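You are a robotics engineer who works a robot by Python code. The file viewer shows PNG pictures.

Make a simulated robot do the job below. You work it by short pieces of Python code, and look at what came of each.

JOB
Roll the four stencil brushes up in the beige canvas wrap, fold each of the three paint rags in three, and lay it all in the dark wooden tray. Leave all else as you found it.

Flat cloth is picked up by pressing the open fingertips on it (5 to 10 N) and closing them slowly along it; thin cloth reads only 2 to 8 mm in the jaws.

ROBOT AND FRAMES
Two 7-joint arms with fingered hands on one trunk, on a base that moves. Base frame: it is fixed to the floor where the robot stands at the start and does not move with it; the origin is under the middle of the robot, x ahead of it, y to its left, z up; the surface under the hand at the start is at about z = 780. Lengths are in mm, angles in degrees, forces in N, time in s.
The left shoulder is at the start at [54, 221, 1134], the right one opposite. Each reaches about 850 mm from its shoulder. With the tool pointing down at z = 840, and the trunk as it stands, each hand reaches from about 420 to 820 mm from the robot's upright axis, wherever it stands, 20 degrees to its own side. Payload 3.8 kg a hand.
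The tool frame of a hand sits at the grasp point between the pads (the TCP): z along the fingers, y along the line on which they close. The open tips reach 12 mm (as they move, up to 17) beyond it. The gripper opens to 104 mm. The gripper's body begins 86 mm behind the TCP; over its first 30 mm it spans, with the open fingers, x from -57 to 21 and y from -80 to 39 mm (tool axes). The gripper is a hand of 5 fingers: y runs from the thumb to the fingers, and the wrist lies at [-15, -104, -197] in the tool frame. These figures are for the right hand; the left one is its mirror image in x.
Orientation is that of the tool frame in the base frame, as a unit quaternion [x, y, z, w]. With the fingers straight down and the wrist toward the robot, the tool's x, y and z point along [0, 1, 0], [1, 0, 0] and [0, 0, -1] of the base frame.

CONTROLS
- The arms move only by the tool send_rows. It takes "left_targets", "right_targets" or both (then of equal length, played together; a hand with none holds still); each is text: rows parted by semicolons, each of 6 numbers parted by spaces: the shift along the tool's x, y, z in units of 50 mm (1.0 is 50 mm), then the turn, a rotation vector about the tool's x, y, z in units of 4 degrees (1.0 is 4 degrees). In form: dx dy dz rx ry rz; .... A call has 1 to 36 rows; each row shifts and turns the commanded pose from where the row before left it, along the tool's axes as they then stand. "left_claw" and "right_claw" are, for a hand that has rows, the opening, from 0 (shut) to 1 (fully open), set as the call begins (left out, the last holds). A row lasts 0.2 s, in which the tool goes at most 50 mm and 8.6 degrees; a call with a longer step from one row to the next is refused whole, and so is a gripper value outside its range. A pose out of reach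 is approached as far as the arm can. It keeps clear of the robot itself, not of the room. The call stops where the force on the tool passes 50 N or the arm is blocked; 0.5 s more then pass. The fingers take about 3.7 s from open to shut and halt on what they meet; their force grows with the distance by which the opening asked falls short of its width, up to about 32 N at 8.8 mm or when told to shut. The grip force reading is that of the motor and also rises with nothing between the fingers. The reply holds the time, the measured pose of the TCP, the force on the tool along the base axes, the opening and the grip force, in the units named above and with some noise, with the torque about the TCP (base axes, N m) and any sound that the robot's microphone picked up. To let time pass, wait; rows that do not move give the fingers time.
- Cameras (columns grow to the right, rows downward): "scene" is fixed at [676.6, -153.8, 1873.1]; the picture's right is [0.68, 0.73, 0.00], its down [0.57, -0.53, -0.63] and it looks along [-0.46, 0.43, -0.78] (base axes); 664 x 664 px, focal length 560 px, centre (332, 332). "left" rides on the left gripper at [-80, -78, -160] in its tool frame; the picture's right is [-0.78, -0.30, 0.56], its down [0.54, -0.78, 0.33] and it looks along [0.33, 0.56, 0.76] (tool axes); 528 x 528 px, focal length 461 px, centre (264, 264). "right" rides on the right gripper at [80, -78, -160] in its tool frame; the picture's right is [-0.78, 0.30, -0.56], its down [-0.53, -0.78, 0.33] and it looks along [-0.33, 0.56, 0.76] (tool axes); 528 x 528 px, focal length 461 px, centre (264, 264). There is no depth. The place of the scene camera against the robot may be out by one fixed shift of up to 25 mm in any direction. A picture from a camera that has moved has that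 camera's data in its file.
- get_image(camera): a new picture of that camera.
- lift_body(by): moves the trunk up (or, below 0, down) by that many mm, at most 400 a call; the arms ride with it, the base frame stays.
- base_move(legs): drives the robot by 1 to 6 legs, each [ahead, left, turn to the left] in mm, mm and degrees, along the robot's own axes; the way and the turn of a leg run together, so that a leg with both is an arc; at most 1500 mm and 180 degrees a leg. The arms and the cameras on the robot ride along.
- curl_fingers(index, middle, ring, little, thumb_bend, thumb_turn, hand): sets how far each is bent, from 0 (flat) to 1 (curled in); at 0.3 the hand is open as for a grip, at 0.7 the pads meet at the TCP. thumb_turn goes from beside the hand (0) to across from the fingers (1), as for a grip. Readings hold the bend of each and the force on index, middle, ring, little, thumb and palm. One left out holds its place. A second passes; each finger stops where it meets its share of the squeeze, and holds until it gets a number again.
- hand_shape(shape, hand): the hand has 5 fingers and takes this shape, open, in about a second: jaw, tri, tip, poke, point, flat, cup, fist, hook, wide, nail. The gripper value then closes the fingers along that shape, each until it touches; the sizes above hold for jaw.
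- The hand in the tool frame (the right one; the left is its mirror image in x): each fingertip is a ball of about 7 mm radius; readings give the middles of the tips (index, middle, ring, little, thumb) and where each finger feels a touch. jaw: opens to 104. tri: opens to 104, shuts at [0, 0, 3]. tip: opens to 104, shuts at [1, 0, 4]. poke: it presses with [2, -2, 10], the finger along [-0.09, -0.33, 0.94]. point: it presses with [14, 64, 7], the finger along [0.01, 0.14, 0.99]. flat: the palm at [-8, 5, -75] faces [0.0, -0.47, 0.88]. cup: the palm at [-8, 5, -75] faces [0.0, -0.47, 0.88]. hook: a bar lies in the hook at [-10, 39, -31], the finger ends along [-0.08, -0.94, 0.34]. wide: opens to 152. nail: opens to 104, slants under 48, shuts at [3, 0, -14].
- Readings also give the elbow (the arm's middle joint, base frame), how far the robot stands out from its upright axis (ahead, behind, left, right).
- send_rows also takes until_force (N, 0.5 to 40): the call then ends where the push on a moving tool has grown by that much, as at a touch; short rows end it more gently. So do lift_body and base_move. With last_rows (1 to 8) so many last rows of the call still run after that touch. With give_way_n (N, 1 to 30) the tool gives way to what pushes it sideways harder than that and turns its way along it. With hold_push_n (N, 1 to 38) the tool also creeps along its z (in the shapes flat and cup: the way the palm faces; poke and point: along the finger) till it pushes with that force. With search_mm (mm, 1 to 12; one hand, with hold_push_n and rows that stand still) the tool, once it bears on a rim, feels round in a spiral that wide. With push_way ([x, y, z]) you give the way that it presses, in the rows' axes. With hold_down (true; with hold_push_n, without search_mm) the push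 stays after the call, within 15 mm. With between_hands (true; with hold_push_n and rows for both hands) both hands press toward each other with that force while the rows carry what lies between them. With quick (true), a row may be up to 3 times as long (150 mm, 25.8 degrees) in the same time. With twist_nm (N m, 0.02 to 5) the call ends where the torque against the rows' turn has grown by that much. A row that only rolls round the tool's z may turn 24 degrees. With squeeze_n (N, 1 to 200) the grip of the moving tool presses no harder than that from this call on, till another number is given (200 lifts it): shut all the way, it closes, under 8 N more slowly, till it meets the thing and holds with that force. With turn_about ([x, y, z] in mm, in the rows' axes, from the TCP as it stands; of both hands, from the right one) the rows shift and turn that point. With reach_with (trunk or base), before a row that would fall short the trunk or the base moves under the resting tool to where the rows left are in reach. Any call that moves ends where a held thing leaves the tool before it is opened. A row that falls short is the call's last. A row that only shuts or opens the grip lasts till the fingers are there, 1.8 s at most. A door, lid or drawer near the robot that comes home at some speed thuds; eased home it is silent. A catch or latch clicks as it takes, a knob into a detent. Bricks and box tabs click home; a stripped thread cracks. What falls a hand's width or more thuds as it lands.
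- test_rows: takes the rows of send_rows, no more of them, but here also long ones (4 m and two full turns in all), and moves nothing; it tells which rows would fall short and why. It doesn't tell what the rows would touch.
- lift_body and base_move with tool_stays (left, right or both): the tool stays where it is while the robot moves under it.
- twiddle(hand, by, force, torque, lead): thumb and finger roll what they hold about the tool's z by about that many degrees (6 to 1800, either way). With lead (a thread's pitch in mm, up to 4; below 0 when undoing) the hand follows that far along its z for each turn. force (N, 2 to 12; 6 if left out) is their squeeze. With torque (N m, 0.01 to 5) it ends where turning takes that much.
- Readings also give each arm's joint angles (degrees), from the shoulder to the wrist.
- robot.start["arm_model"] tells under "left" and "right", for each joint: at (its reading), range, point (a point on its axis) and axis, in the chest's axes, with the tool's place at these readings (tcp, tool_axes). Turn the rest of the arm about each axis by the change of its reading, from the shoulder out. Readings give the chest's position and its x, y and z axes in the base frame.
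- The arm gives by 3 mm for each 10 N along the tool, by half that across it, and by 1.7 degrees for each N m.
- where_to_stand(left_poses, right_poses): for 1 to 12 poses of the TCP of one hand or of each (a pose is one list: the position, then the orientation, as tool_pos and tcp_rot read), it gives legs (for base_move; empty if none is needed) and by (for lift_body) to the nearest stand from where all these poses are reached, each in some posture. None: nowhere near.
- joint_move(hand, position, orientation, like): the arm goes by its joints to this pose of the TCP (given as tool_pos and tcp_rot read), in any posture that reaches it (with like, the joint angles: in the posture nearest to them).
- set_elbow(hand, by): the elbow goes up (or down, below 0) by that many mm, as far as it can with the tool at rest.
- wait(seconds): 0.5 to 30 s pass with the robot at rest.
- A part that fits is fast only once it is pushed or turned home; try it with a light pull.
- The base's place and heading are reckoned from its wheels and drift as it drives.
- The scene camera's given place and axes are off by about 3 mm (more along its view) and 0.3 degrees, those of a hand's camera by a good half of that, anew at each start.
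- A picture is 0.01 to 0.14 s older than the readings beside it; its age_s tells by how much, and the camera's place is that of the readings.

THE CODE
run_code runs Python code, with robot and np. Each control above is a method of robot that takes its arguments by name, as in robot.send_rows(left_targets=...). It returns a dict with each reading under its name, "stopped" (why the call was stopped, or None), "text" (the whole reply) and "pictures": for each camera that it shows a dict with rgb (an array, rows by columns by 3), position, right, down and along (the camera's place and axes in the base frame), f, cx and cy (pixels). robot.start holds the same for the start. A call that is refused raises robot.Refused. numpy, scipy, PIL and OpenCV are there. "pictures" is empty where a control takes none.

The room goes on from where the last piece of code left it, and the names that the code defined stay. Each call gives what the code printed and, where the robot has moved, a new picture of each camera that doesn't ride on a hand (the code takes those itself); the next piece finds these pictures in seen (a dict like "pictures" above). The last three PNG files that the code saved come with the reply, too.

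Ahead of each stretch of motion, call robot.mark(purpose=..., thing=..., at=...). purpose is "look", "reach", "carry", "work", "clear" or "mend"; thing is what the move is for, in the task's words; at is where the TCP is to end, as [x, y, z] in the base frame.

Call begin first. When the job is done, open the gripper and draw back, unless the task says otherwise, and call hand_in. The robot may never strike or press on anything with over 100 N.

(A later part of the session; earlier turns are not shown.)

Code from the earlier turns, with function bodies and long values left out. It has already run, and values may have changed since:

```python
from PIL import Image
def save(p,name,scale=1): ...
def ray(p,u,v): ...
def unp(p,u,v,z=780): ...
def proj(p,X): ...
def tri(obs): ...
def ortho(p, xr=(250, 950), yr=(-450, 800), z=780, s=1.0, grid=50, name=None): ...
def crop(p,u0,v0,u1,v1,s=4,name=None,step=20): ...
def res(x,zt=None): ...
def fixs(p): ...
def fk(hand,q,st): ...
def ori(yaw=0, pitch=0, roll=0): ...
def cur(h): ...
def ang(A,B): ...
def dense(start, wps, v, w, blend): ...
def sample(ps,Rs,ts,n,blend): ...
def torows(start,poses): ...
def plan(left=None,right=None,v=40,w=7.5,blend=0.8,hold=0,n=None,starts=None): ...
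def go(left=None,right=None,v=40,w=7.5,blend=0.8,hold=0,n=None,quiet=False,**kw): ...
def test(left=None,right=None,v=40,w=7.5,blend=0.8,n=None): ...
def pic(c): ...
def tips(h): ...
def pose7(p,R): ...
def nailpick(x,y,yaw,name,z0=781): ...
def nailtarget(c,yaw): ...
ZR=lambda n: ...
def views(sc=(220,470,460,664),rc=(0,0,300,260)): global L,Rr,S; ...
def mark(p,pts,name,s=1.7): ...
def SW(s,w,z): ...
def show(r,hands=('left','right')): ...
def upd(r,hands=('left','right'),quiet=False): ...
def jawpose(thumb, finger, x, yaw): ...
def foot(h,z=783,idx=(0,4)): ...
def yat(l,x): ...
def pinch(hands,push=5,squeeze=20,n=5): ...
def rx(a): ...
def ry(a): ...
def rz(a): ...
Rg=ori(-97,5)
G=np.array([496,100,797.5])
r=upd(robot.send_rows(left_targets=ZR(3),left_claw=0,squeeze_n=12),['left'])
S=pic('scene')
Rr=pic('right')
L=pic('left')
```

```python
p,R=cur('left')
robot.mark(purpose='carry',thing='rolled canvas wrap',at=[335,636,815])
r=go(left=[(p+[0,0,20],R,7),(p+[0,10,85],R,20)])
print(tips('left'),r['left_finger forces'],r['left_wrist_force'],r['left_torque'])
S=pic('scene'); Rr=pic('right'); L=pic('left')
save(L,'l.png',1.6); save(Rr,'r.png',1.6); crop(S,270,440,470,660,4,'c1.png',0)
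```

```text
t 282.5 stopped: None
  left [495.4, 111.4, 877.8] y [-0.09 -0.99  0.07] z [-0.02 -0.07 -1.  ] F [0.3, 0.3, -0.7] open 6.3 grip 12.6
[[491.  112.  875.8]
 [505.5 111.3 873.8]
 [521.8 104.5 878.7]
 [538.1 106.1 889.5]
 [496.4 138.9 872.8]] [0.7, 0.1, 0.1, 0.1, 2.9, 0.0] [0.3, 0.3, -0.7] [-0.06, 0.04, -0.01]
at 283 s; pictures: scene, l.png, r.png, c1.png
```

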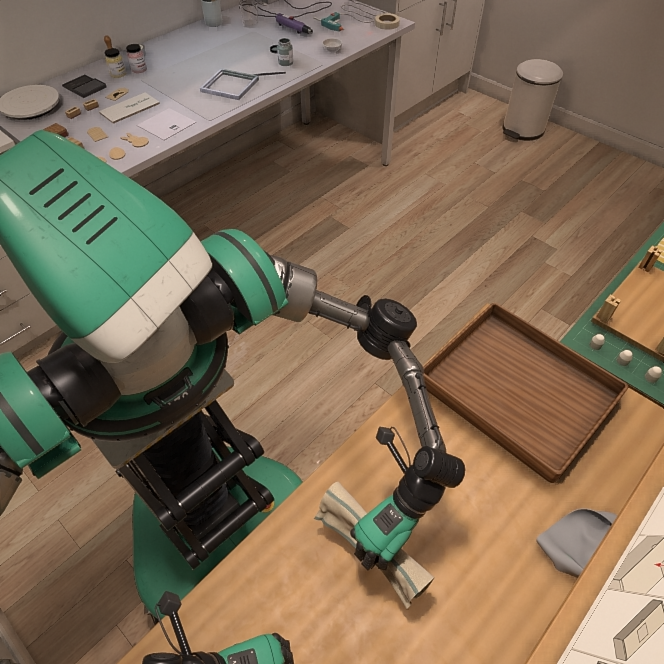

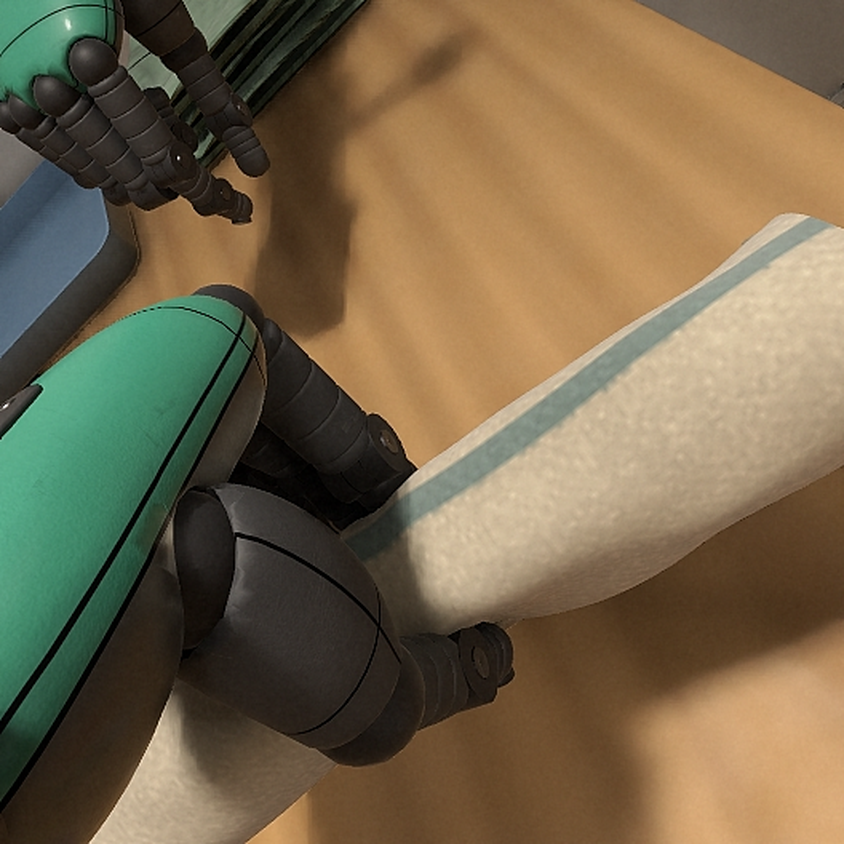

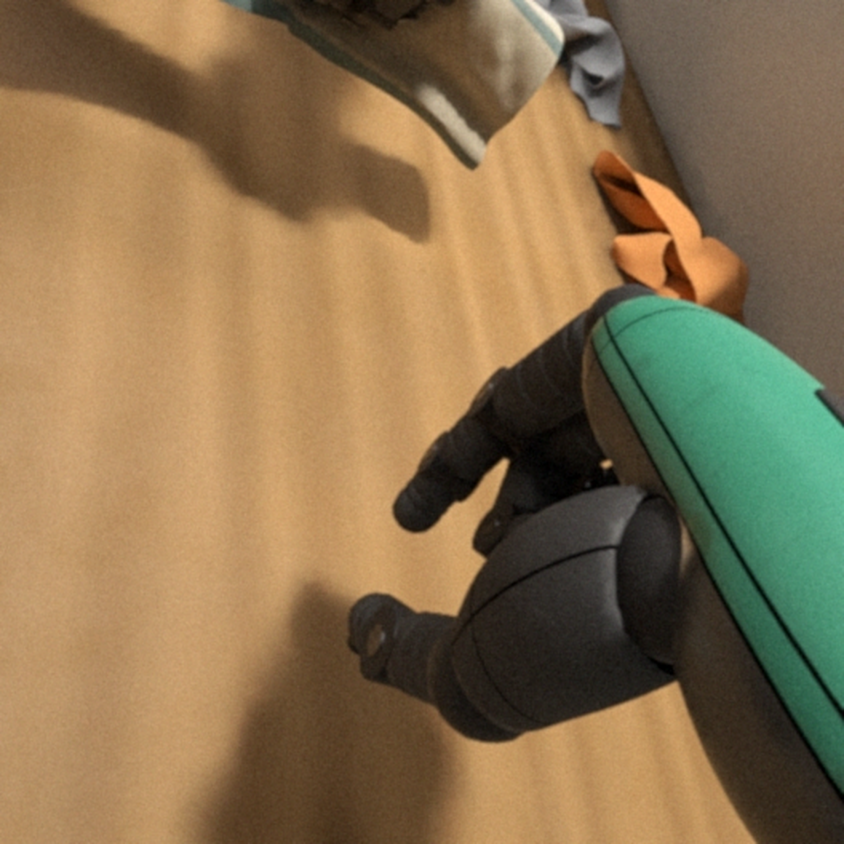

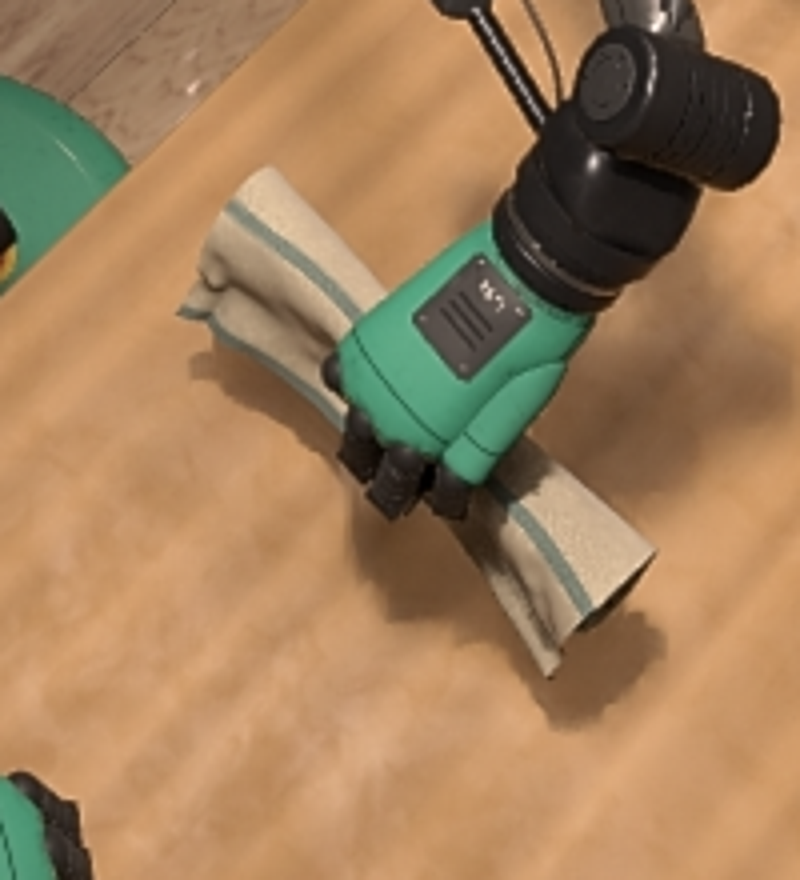

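```python
Rp=ori(-2.5,-28)
ps=[pose7(np.array([338,636,885.]),Rp),pose7(np.array([338,636,817.]),Rp),pose7(np.array([366,637,803.]),Rp)]
print(ps[0])
print(robot.where_to_stand(left_poses=ps))
# the same poses seen from a stand 265 mm to the left
sh=np.array([10,-265,0.])
test(left=[(np.array([420,540,890.])+sh,ori(-30,-5)),(np.array([338,636,885.])+sh,Rp),(np.array([338,636,817.])+sh,Rp),(np.array([366,637,803.])+sh,Rp)])
import inspect
```

```text
[338.0, 636.0, 885.0, 0.7009066652023768, 0.6709721626895907, -0.1672921492867654, -0.1747556590143825]
{'stopped': None, 'text': 'legs: [[0.0, 75.0, 0.0]]\nby: 0.0', 'legs': [[0.0, 75.0, 0.0]], 'by': 0.0, 'pictures': {}}
every row is in reach
left fingertips at the last pose, as now bent (base frame): [[375.0, 367.0, 801.0], [374.0, 382.0, 800.0], [381.0, 399.0, 802.0], [385.0, 414.0, 813.0], [350.0, 372.0, 814.0]]
at 283 s; pictures: scene
```

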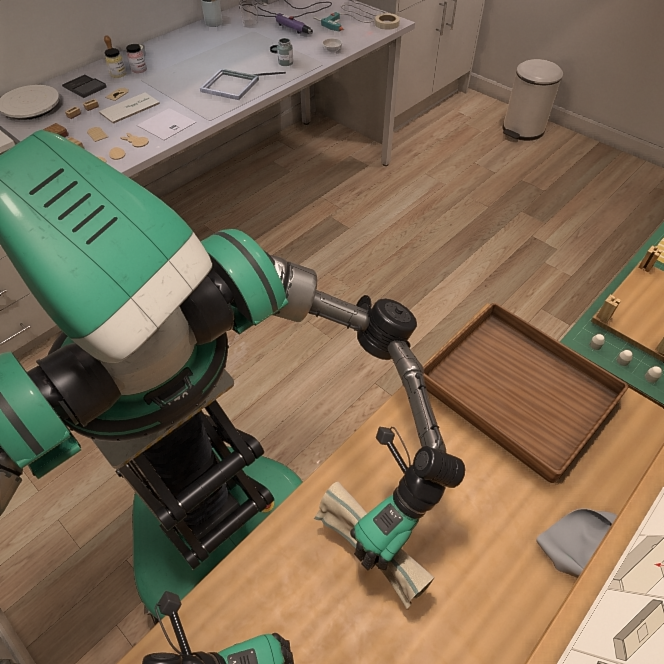

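```python
robot.mark(purpose='carry',thing='rolled canvas wrap',at=[366,637,803])
Rr0=pic('right')
r=upd(robot.base_move(legs=[[-8,265,0]]))
print(r['robot x, y, heading'], r['chest position'])
Rr=pic('right')
W=[(np.array([430,545,892.]),ori(-35,0))]
test(left=W+[(np.array([340,636,885.]),Rp)])
save(Rr,'r.png',1.6)
```

```text
t 285.5 stopped: None
  left [484.6, 374.8, 877.5] y [-0.09 -0.99  0.06] z [-0.02 -0.06 -1.  ] F [0.3, -0.4, -0.8] open 6.3 grip 11.8
  right [499.3, 133.2, 869.4] y [0.42 0.9  0.14] z [ 0.06  0.13 -0.99] F [0.0, 0.0, -0.1] open 20.9 grip 0.1
[-8.0, 267.1, -0.4] [4.2, 264.3, 1141.9]
every row is in reach
left fingertips at the last pose, as now bent (base frame): [[338.0, 633.0, 882.0], [337.0, 648.0, 882.0], [345.0, 664.0, 884.0], [349.0, 680.0, 894.0], [314.0, 638.0, 895.0]]
at 286 s; pictures: scene, r.png
```

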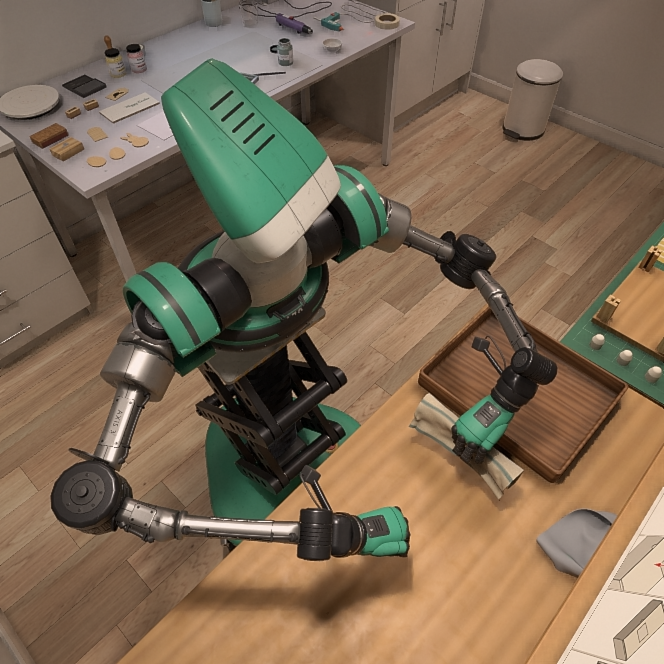

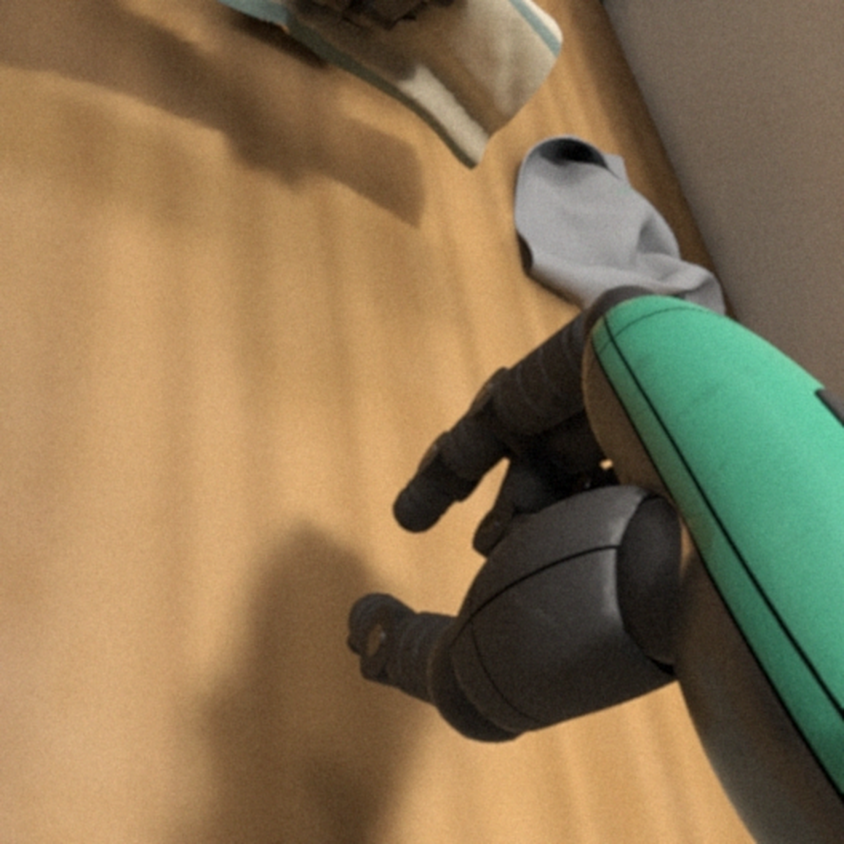

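```python
r=go(left=W+[(np.array([342,636,875.]),Rp)],v=35,w=7)
S=pic('scene'); Rr=pic('right'); L=pic('left')
print(tips('left'))
save(L,'l.png',1.6); crop(S,400,260,600,460,4.5,'c1.png',0); crop(Rr,0,0,400,200,2.5,'c2.png',0)
```

```text
t 290.8 stopped: None
  left [342.3, 637.9, 875.0] y [ 0.88 -0.04 -0.47] z [-0.47  0.02 -0.88] F [0.1, 0.0, -0.7] open 4.4 grip 12.1
[[340.9 633.6 873.4]
 [340.1 648.1 872.1]
 [348.  664.6 873.6]
 [351.9 680.3 884.6]
 [316.7 639.4 884.7]]
at 292 s; pictures: scene, l.png, c1.png, c2.png
```

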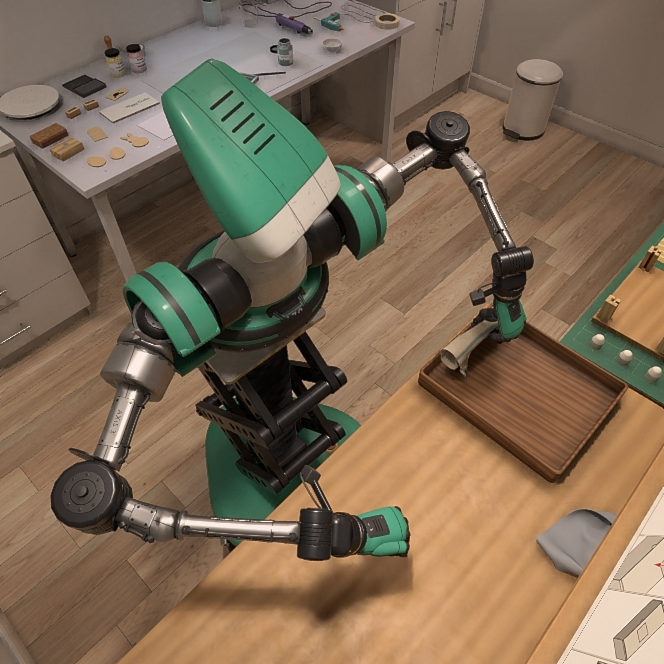

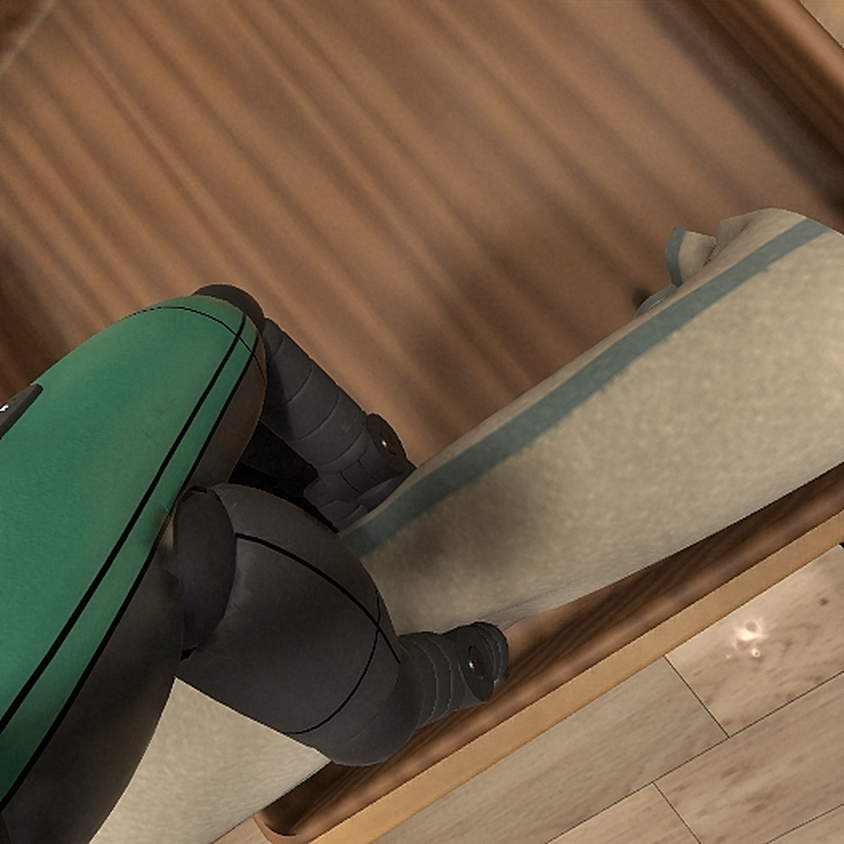

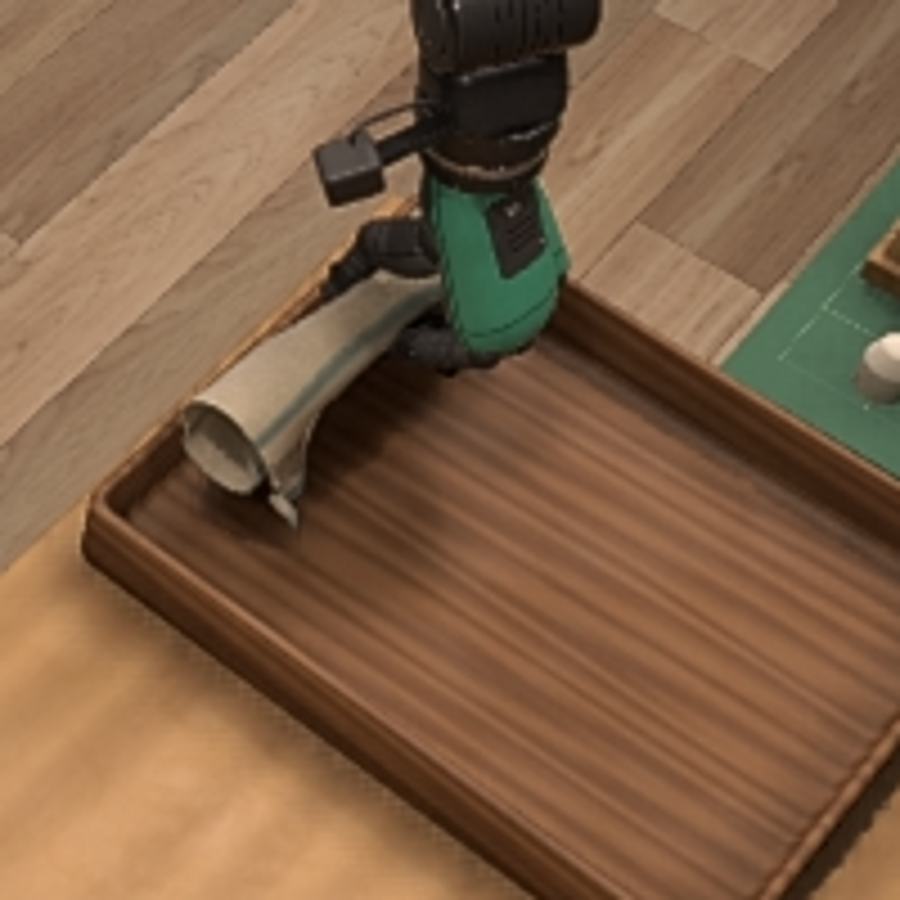

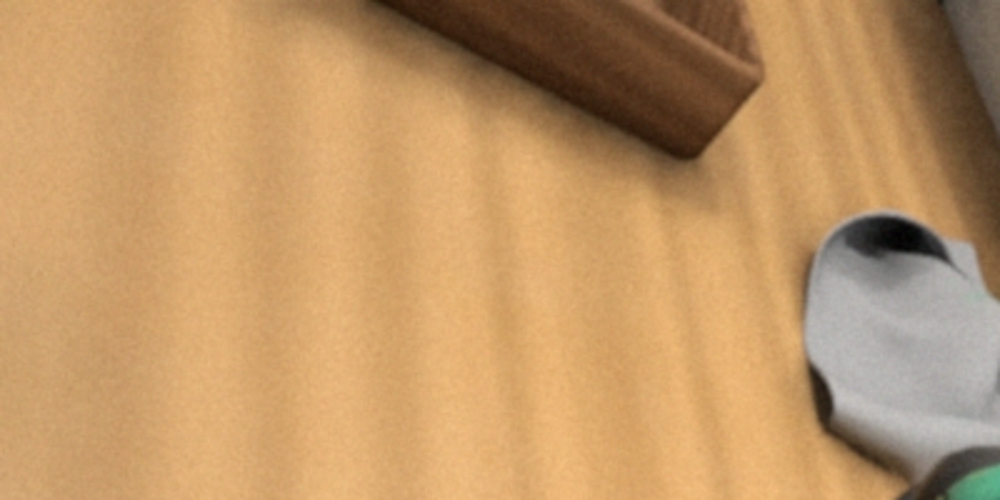

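```python
ortho(L,(240,560),(440,850),z=826,s=2.2,grid=25,name='o1.png')
print('tail corner',tri([(L,673/1.6,229/1.6),(S,400+297/4.5,260+527/4.5)]))
print('rim near right inner', unp(S,400+103/4.5,260+505/4.5,826))
for nm,(u,v) in dict(endL=(185,412),endTop=(215,400),endBot=(240,495),endR=(268,478)).items():
    d=unp(S,400+u/4.5,260+v/4.5,800)-S['position']; t=(521-S['position'][1])/d[1]; print(nm,(S['position']+t*d).round())
crop(S,430,330,490,390,14,'c1.png',0)
```

```text
tail corner (array([381.63364574, 542.60641039, 838.30053636]), [array([-3.1, -1.1]), array([-0.6, -0.1])])
rim near right inner [303.53018374 490.64958272 826.        ]
endL [319. 521. 892.]
endTop [333. 521. 915.]
endBot [359. 521. 863.]
endR [371. 521. 890.]
at 292 s; pictures: o1.png, c1.png
```

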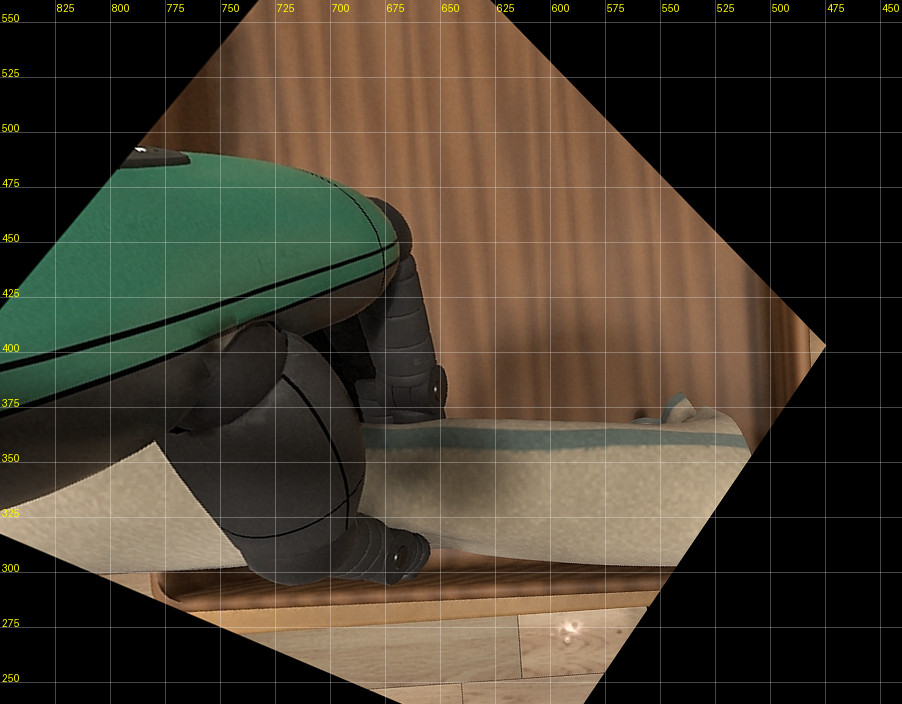

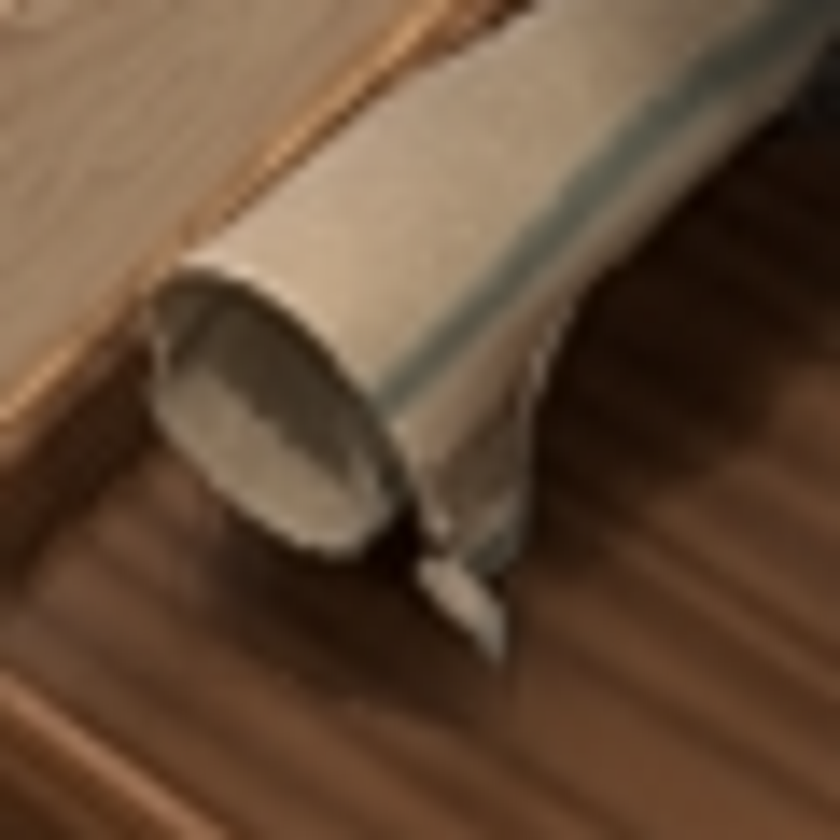

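```python
def rollpose(xc,zc,pitch,y=637):
    R=ori(-2.5,pitch); return (np.array([xc,y,zc])-R@np.array([0,-14,-14.]),R)
W=[rollpose(320,870,-43)+(14,),rollpose(319,853,-45)+(9,),rollpose(333,847,-42)+(7,),rollpose(346,834,-32)+(7,),rollpose(351,823,-22)+(6,)]
t=test(left=W,w=5)
if 'every row' in t['text']:
    robot.mark(purpose='carry',thing='rolled canvas wrap',at=W[-1][0].round().tolist())
    r=go(left=W,w=5,until_force=8)
    S=pic('scene'); L=pic('left'); print(tips('left'))
    save(L,'l.png',1.6); crop(S,400,280,540,420,6.5,'c1.png',0)
```

```text
every row is in reach
left fingertips at the last pose, as now bent (base frame): [[357.0, 631.0, 802.0], [357.0, 646.0, 801.0], [364.0, 663.0, 804.0], [367.0, 679.0, 815.0], [332.0, 637.0, 812.0]]
t 299.7 stopped: None
  left [358.4, 635.7, 805.1] y [ 0.93 -0.05 -0.37] z [-0.37  0.01 -0.93] F [-0.1, 0.0, -0.3] open 4.0 grip 11.7
[[357.2 631.3 803.4]
 [356.  645.9 801.8]
 [364.3 662.3 804.1]
 [367.1 678.2 815.3]
 [333.  637.7 812.9]]
at 300 s; pictures: scene, l.png, c1.png
```

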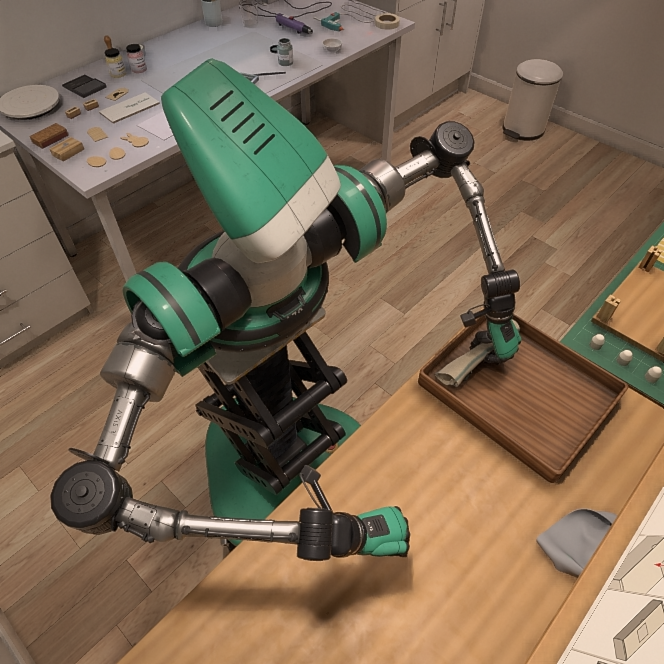

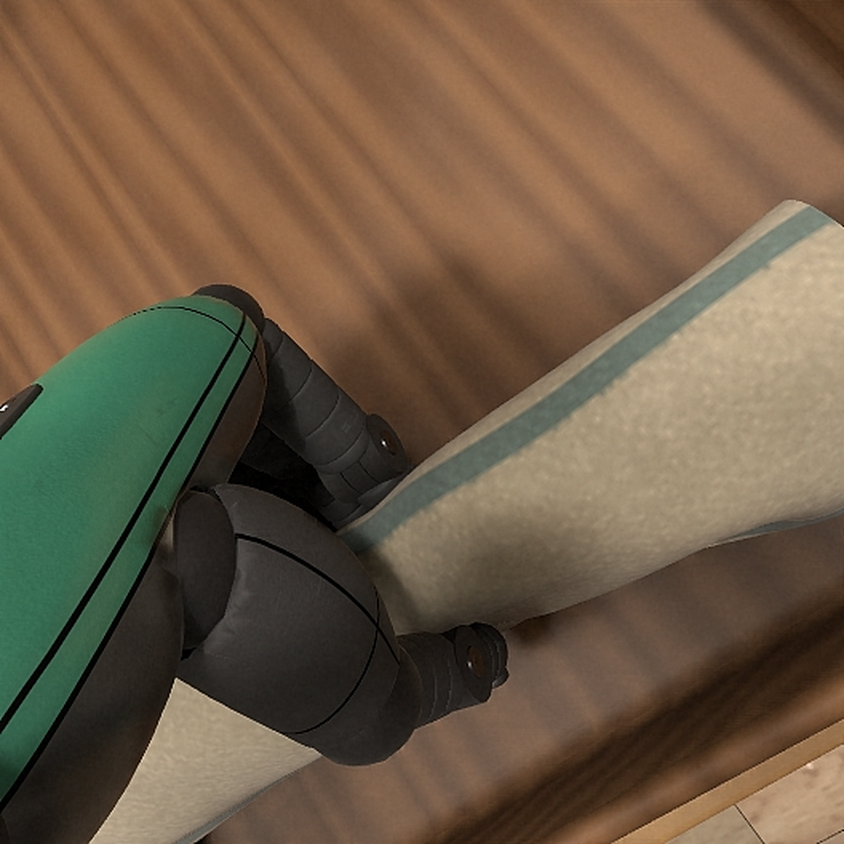

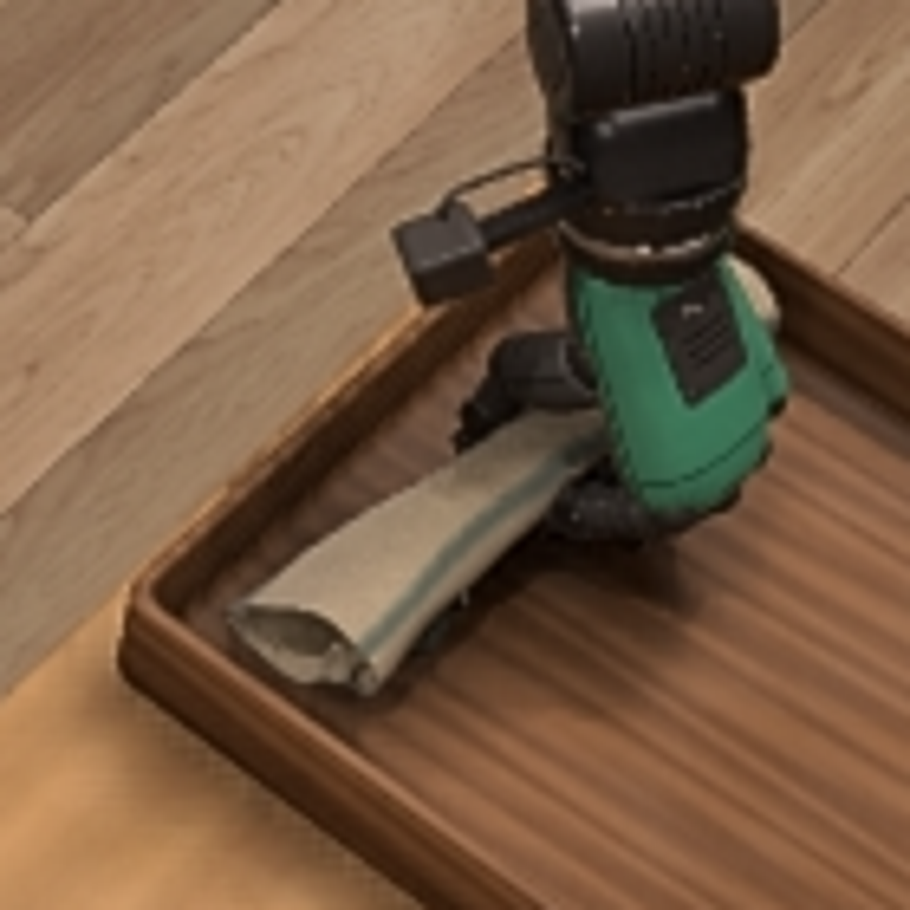

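```python
p,R=cur('left')
robot.mark(purpose='clear',thing='rolled canvas wrap',at=[365,630,880])
r=go(left=[(p+[-1,0,7],ori(-2.5,-8))],n=10,left_claw=0.66)
print(tips('left'))
p,R=cur('left')
r=go(left=[(p+[0,0,35],R,14),(p+[15,-15,80],ori(-8,5),25)])
S=pic('scene'); L=pic('left')
save(L,'l.png',1.6); crop(S,400,280,540,420,6.5,'c1.png',0); ortho(S,(270,470),(470,810),z=808,s=2.8,grid=25,name='o1.png')
```

```text
t 302.3 stopped: None
  left [357.3, 636.0, 811.7] y [ 0.99 -0.04 -0.14] z [-0.14  0.   -0.99] F [0.3, 0.1, 0.2] open 67.8 grip 0.2
[[398.8 628.  801.9]
 [397.8 645.2 801.1]
 [399.8 662.  805.1]
 [402.7 676.2 817.2]
 [314.1 637.9 814.8]]
t 304.0 stopped: None
  left [372.2, 621.2, 892.0] y [ 0.99 -0.14  0.09] z [ 0.09 -0.01 -1.  ] F [-0.1, -0.1, -0.1] open 67.4 grip 0.1
at 304 s; pictures: scene, l.png, c1.png, o1.png
```

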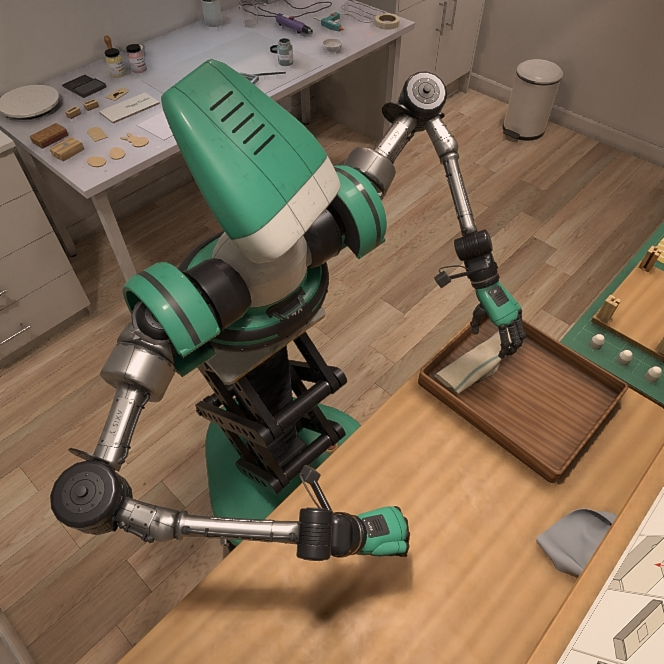

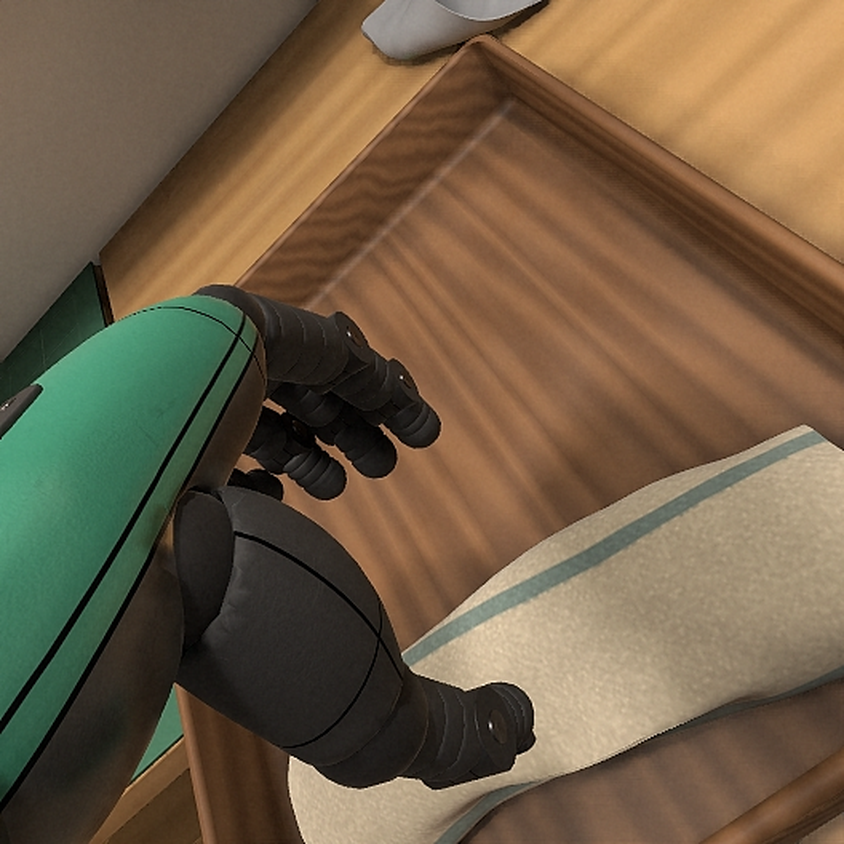

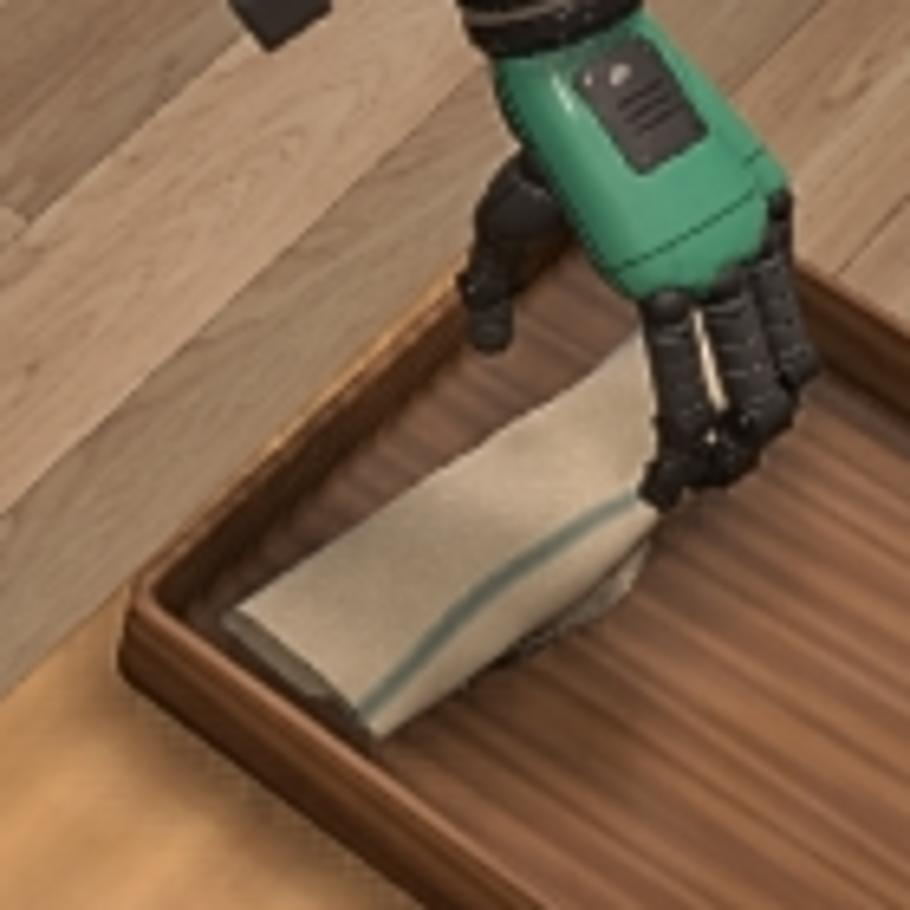

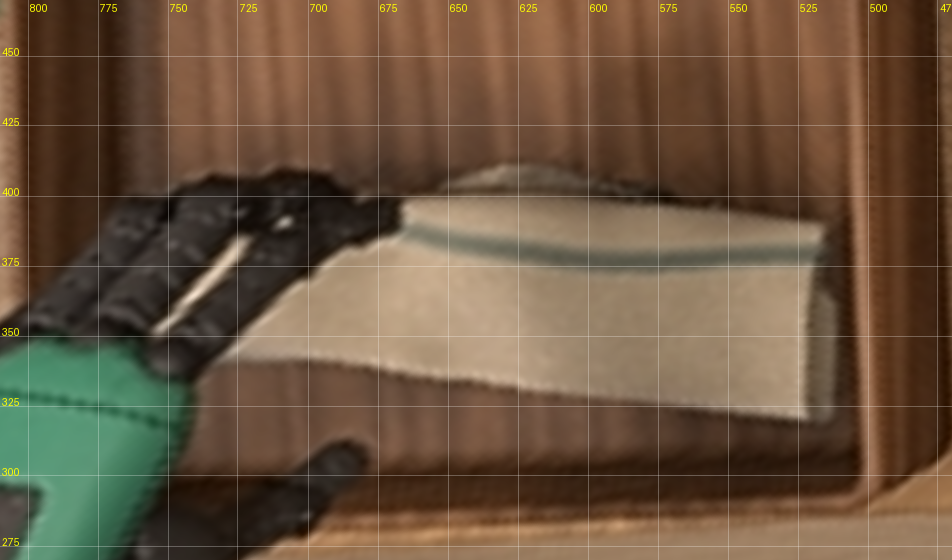

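```python
Wl=[(np.array([480,570,915.]),ori(-10,18)),(np.array([630,520,915.]),ori(-12,33))]
Wr=[(np.array([660,110,915.]),ori(15,33))]
t=test(left=Wl,right=Wr)
robot.mark(purpose='reach',thing='grey paint rag',at=[630,520,915])
r=go(left=Wl,right=Wr,v=40,left_claw=0.5)
S=pic('scene'); L=pic('left'); Rr=pic('right')
save(L,'l.png',1.8); save(Rr,'r.png',1.8); ortho(S,(270,470),(470,810),z=808,s=2.8,grid=25,name='o1.png')
```

```text
every row is in reach
left fingertips at the last pose, as now bent (base frame): [[666.0, 507.0, 934.0], [669.0, 523.0, 934.0], [670.0, 540.0, 938.0], [667.0, 556.0, 948.0], [597.0, 527.0, 889.0]]
right fingertips at the last pose, as now bent (base frame): [[676.0, 113.0, 921.0], [634.0, 94.0, 953.0], [631.0, 75.0, 959.0], [630.0, 63.0, 963.0], [647.0, 106.0, 903.0]]
t 306.6 stopped: None
  left [630.7, 520.1, 914.2] y [ 0.82 -0.17  0.54] z [ 0.53 -0.11 -0.84] F [0.0, 0.0, -0.2] open 52.2 grip 0.0
  right [660.2, 109.5, 914.8] y [0.81 0.22 0.55] z [ 0.53  0.14 -0.84] F [0.0, 0.6, 0.3] open 20.9 grip 0.0
at 307 s; pictures: scene, l.png, r.png, o1.png
```

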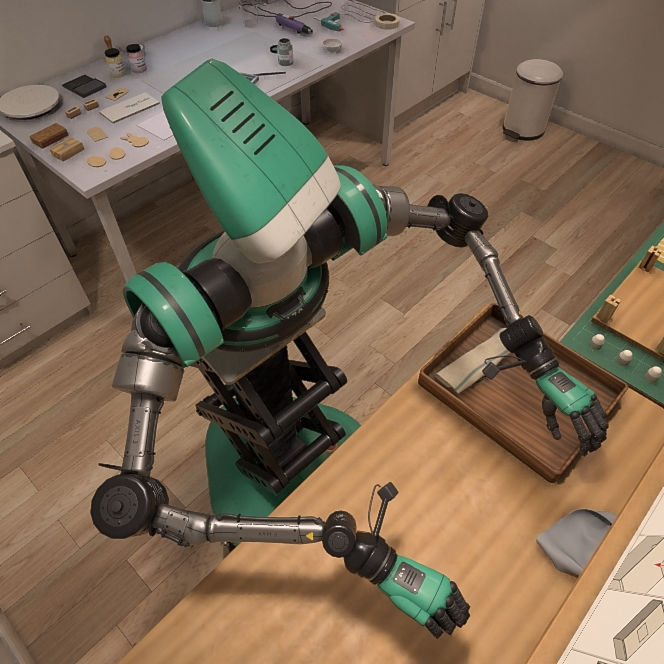

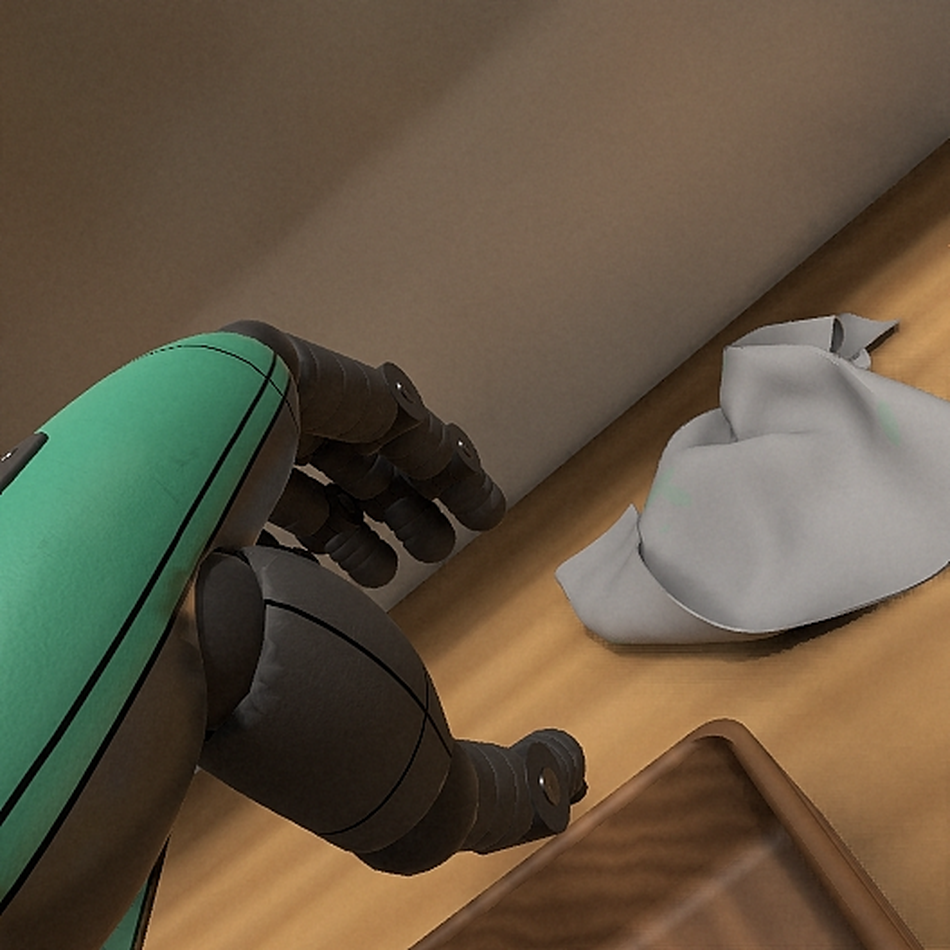

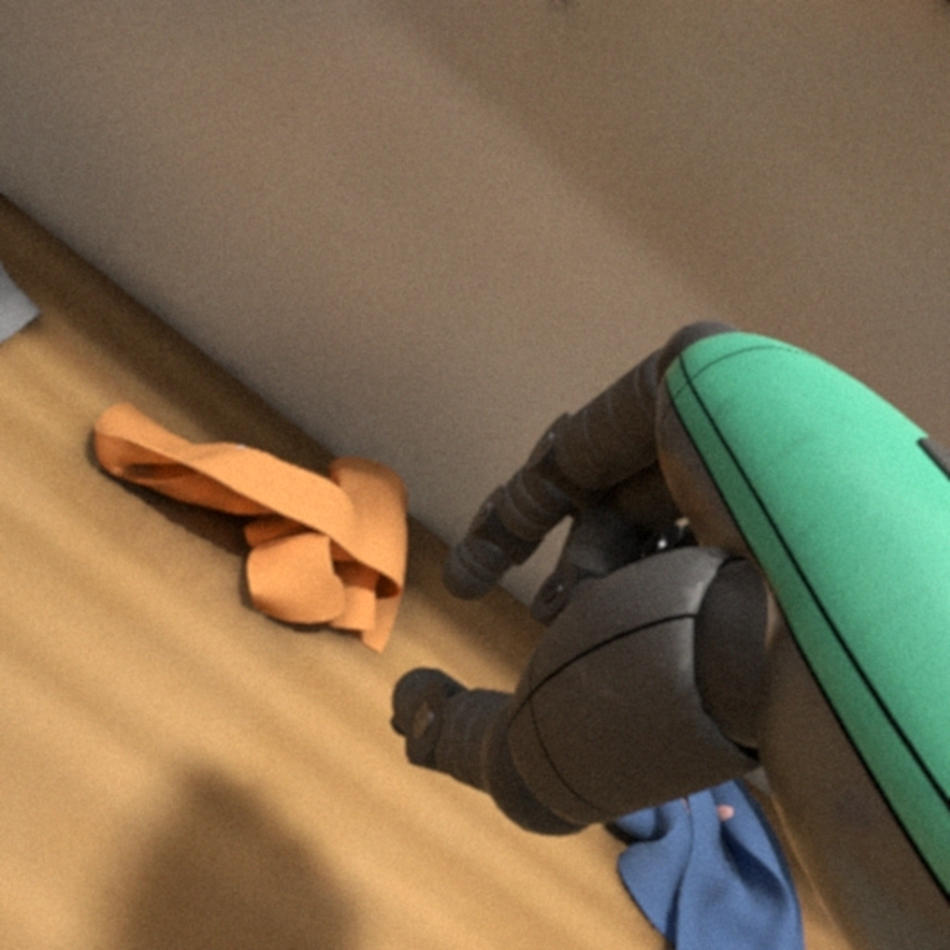

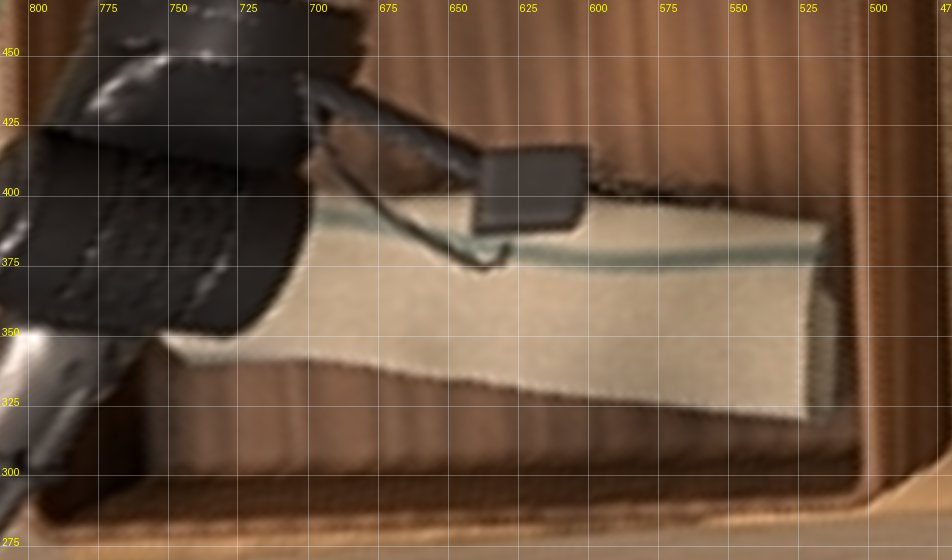

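```python
Lg=L; Ro=Rr; Sg=S
crop(L,290,155,528,385,4.2,'c1.png',20)
crop(Rr,30,200,250,380,4.5,'c2.png',20)
a=ortho(L,(650,1000),(280,620),z=790,s=1.5,grid=50); b=ortho(S,(650,1000),(280,620),z=790,s=1.5,grid=50)
c=ortho(Rr,(650,1000),(0,340),z=790,s=1.5,grid=50)
im=Image.new('RGB',(a.width*3,a.height)); [im.paste(x,(i*a.width,0)) for i,x in enumerate((a,b,c))]; im.save('o1.png')
```

```text
at 307 s; pictures: c1.png, c2.png, o1.png
```

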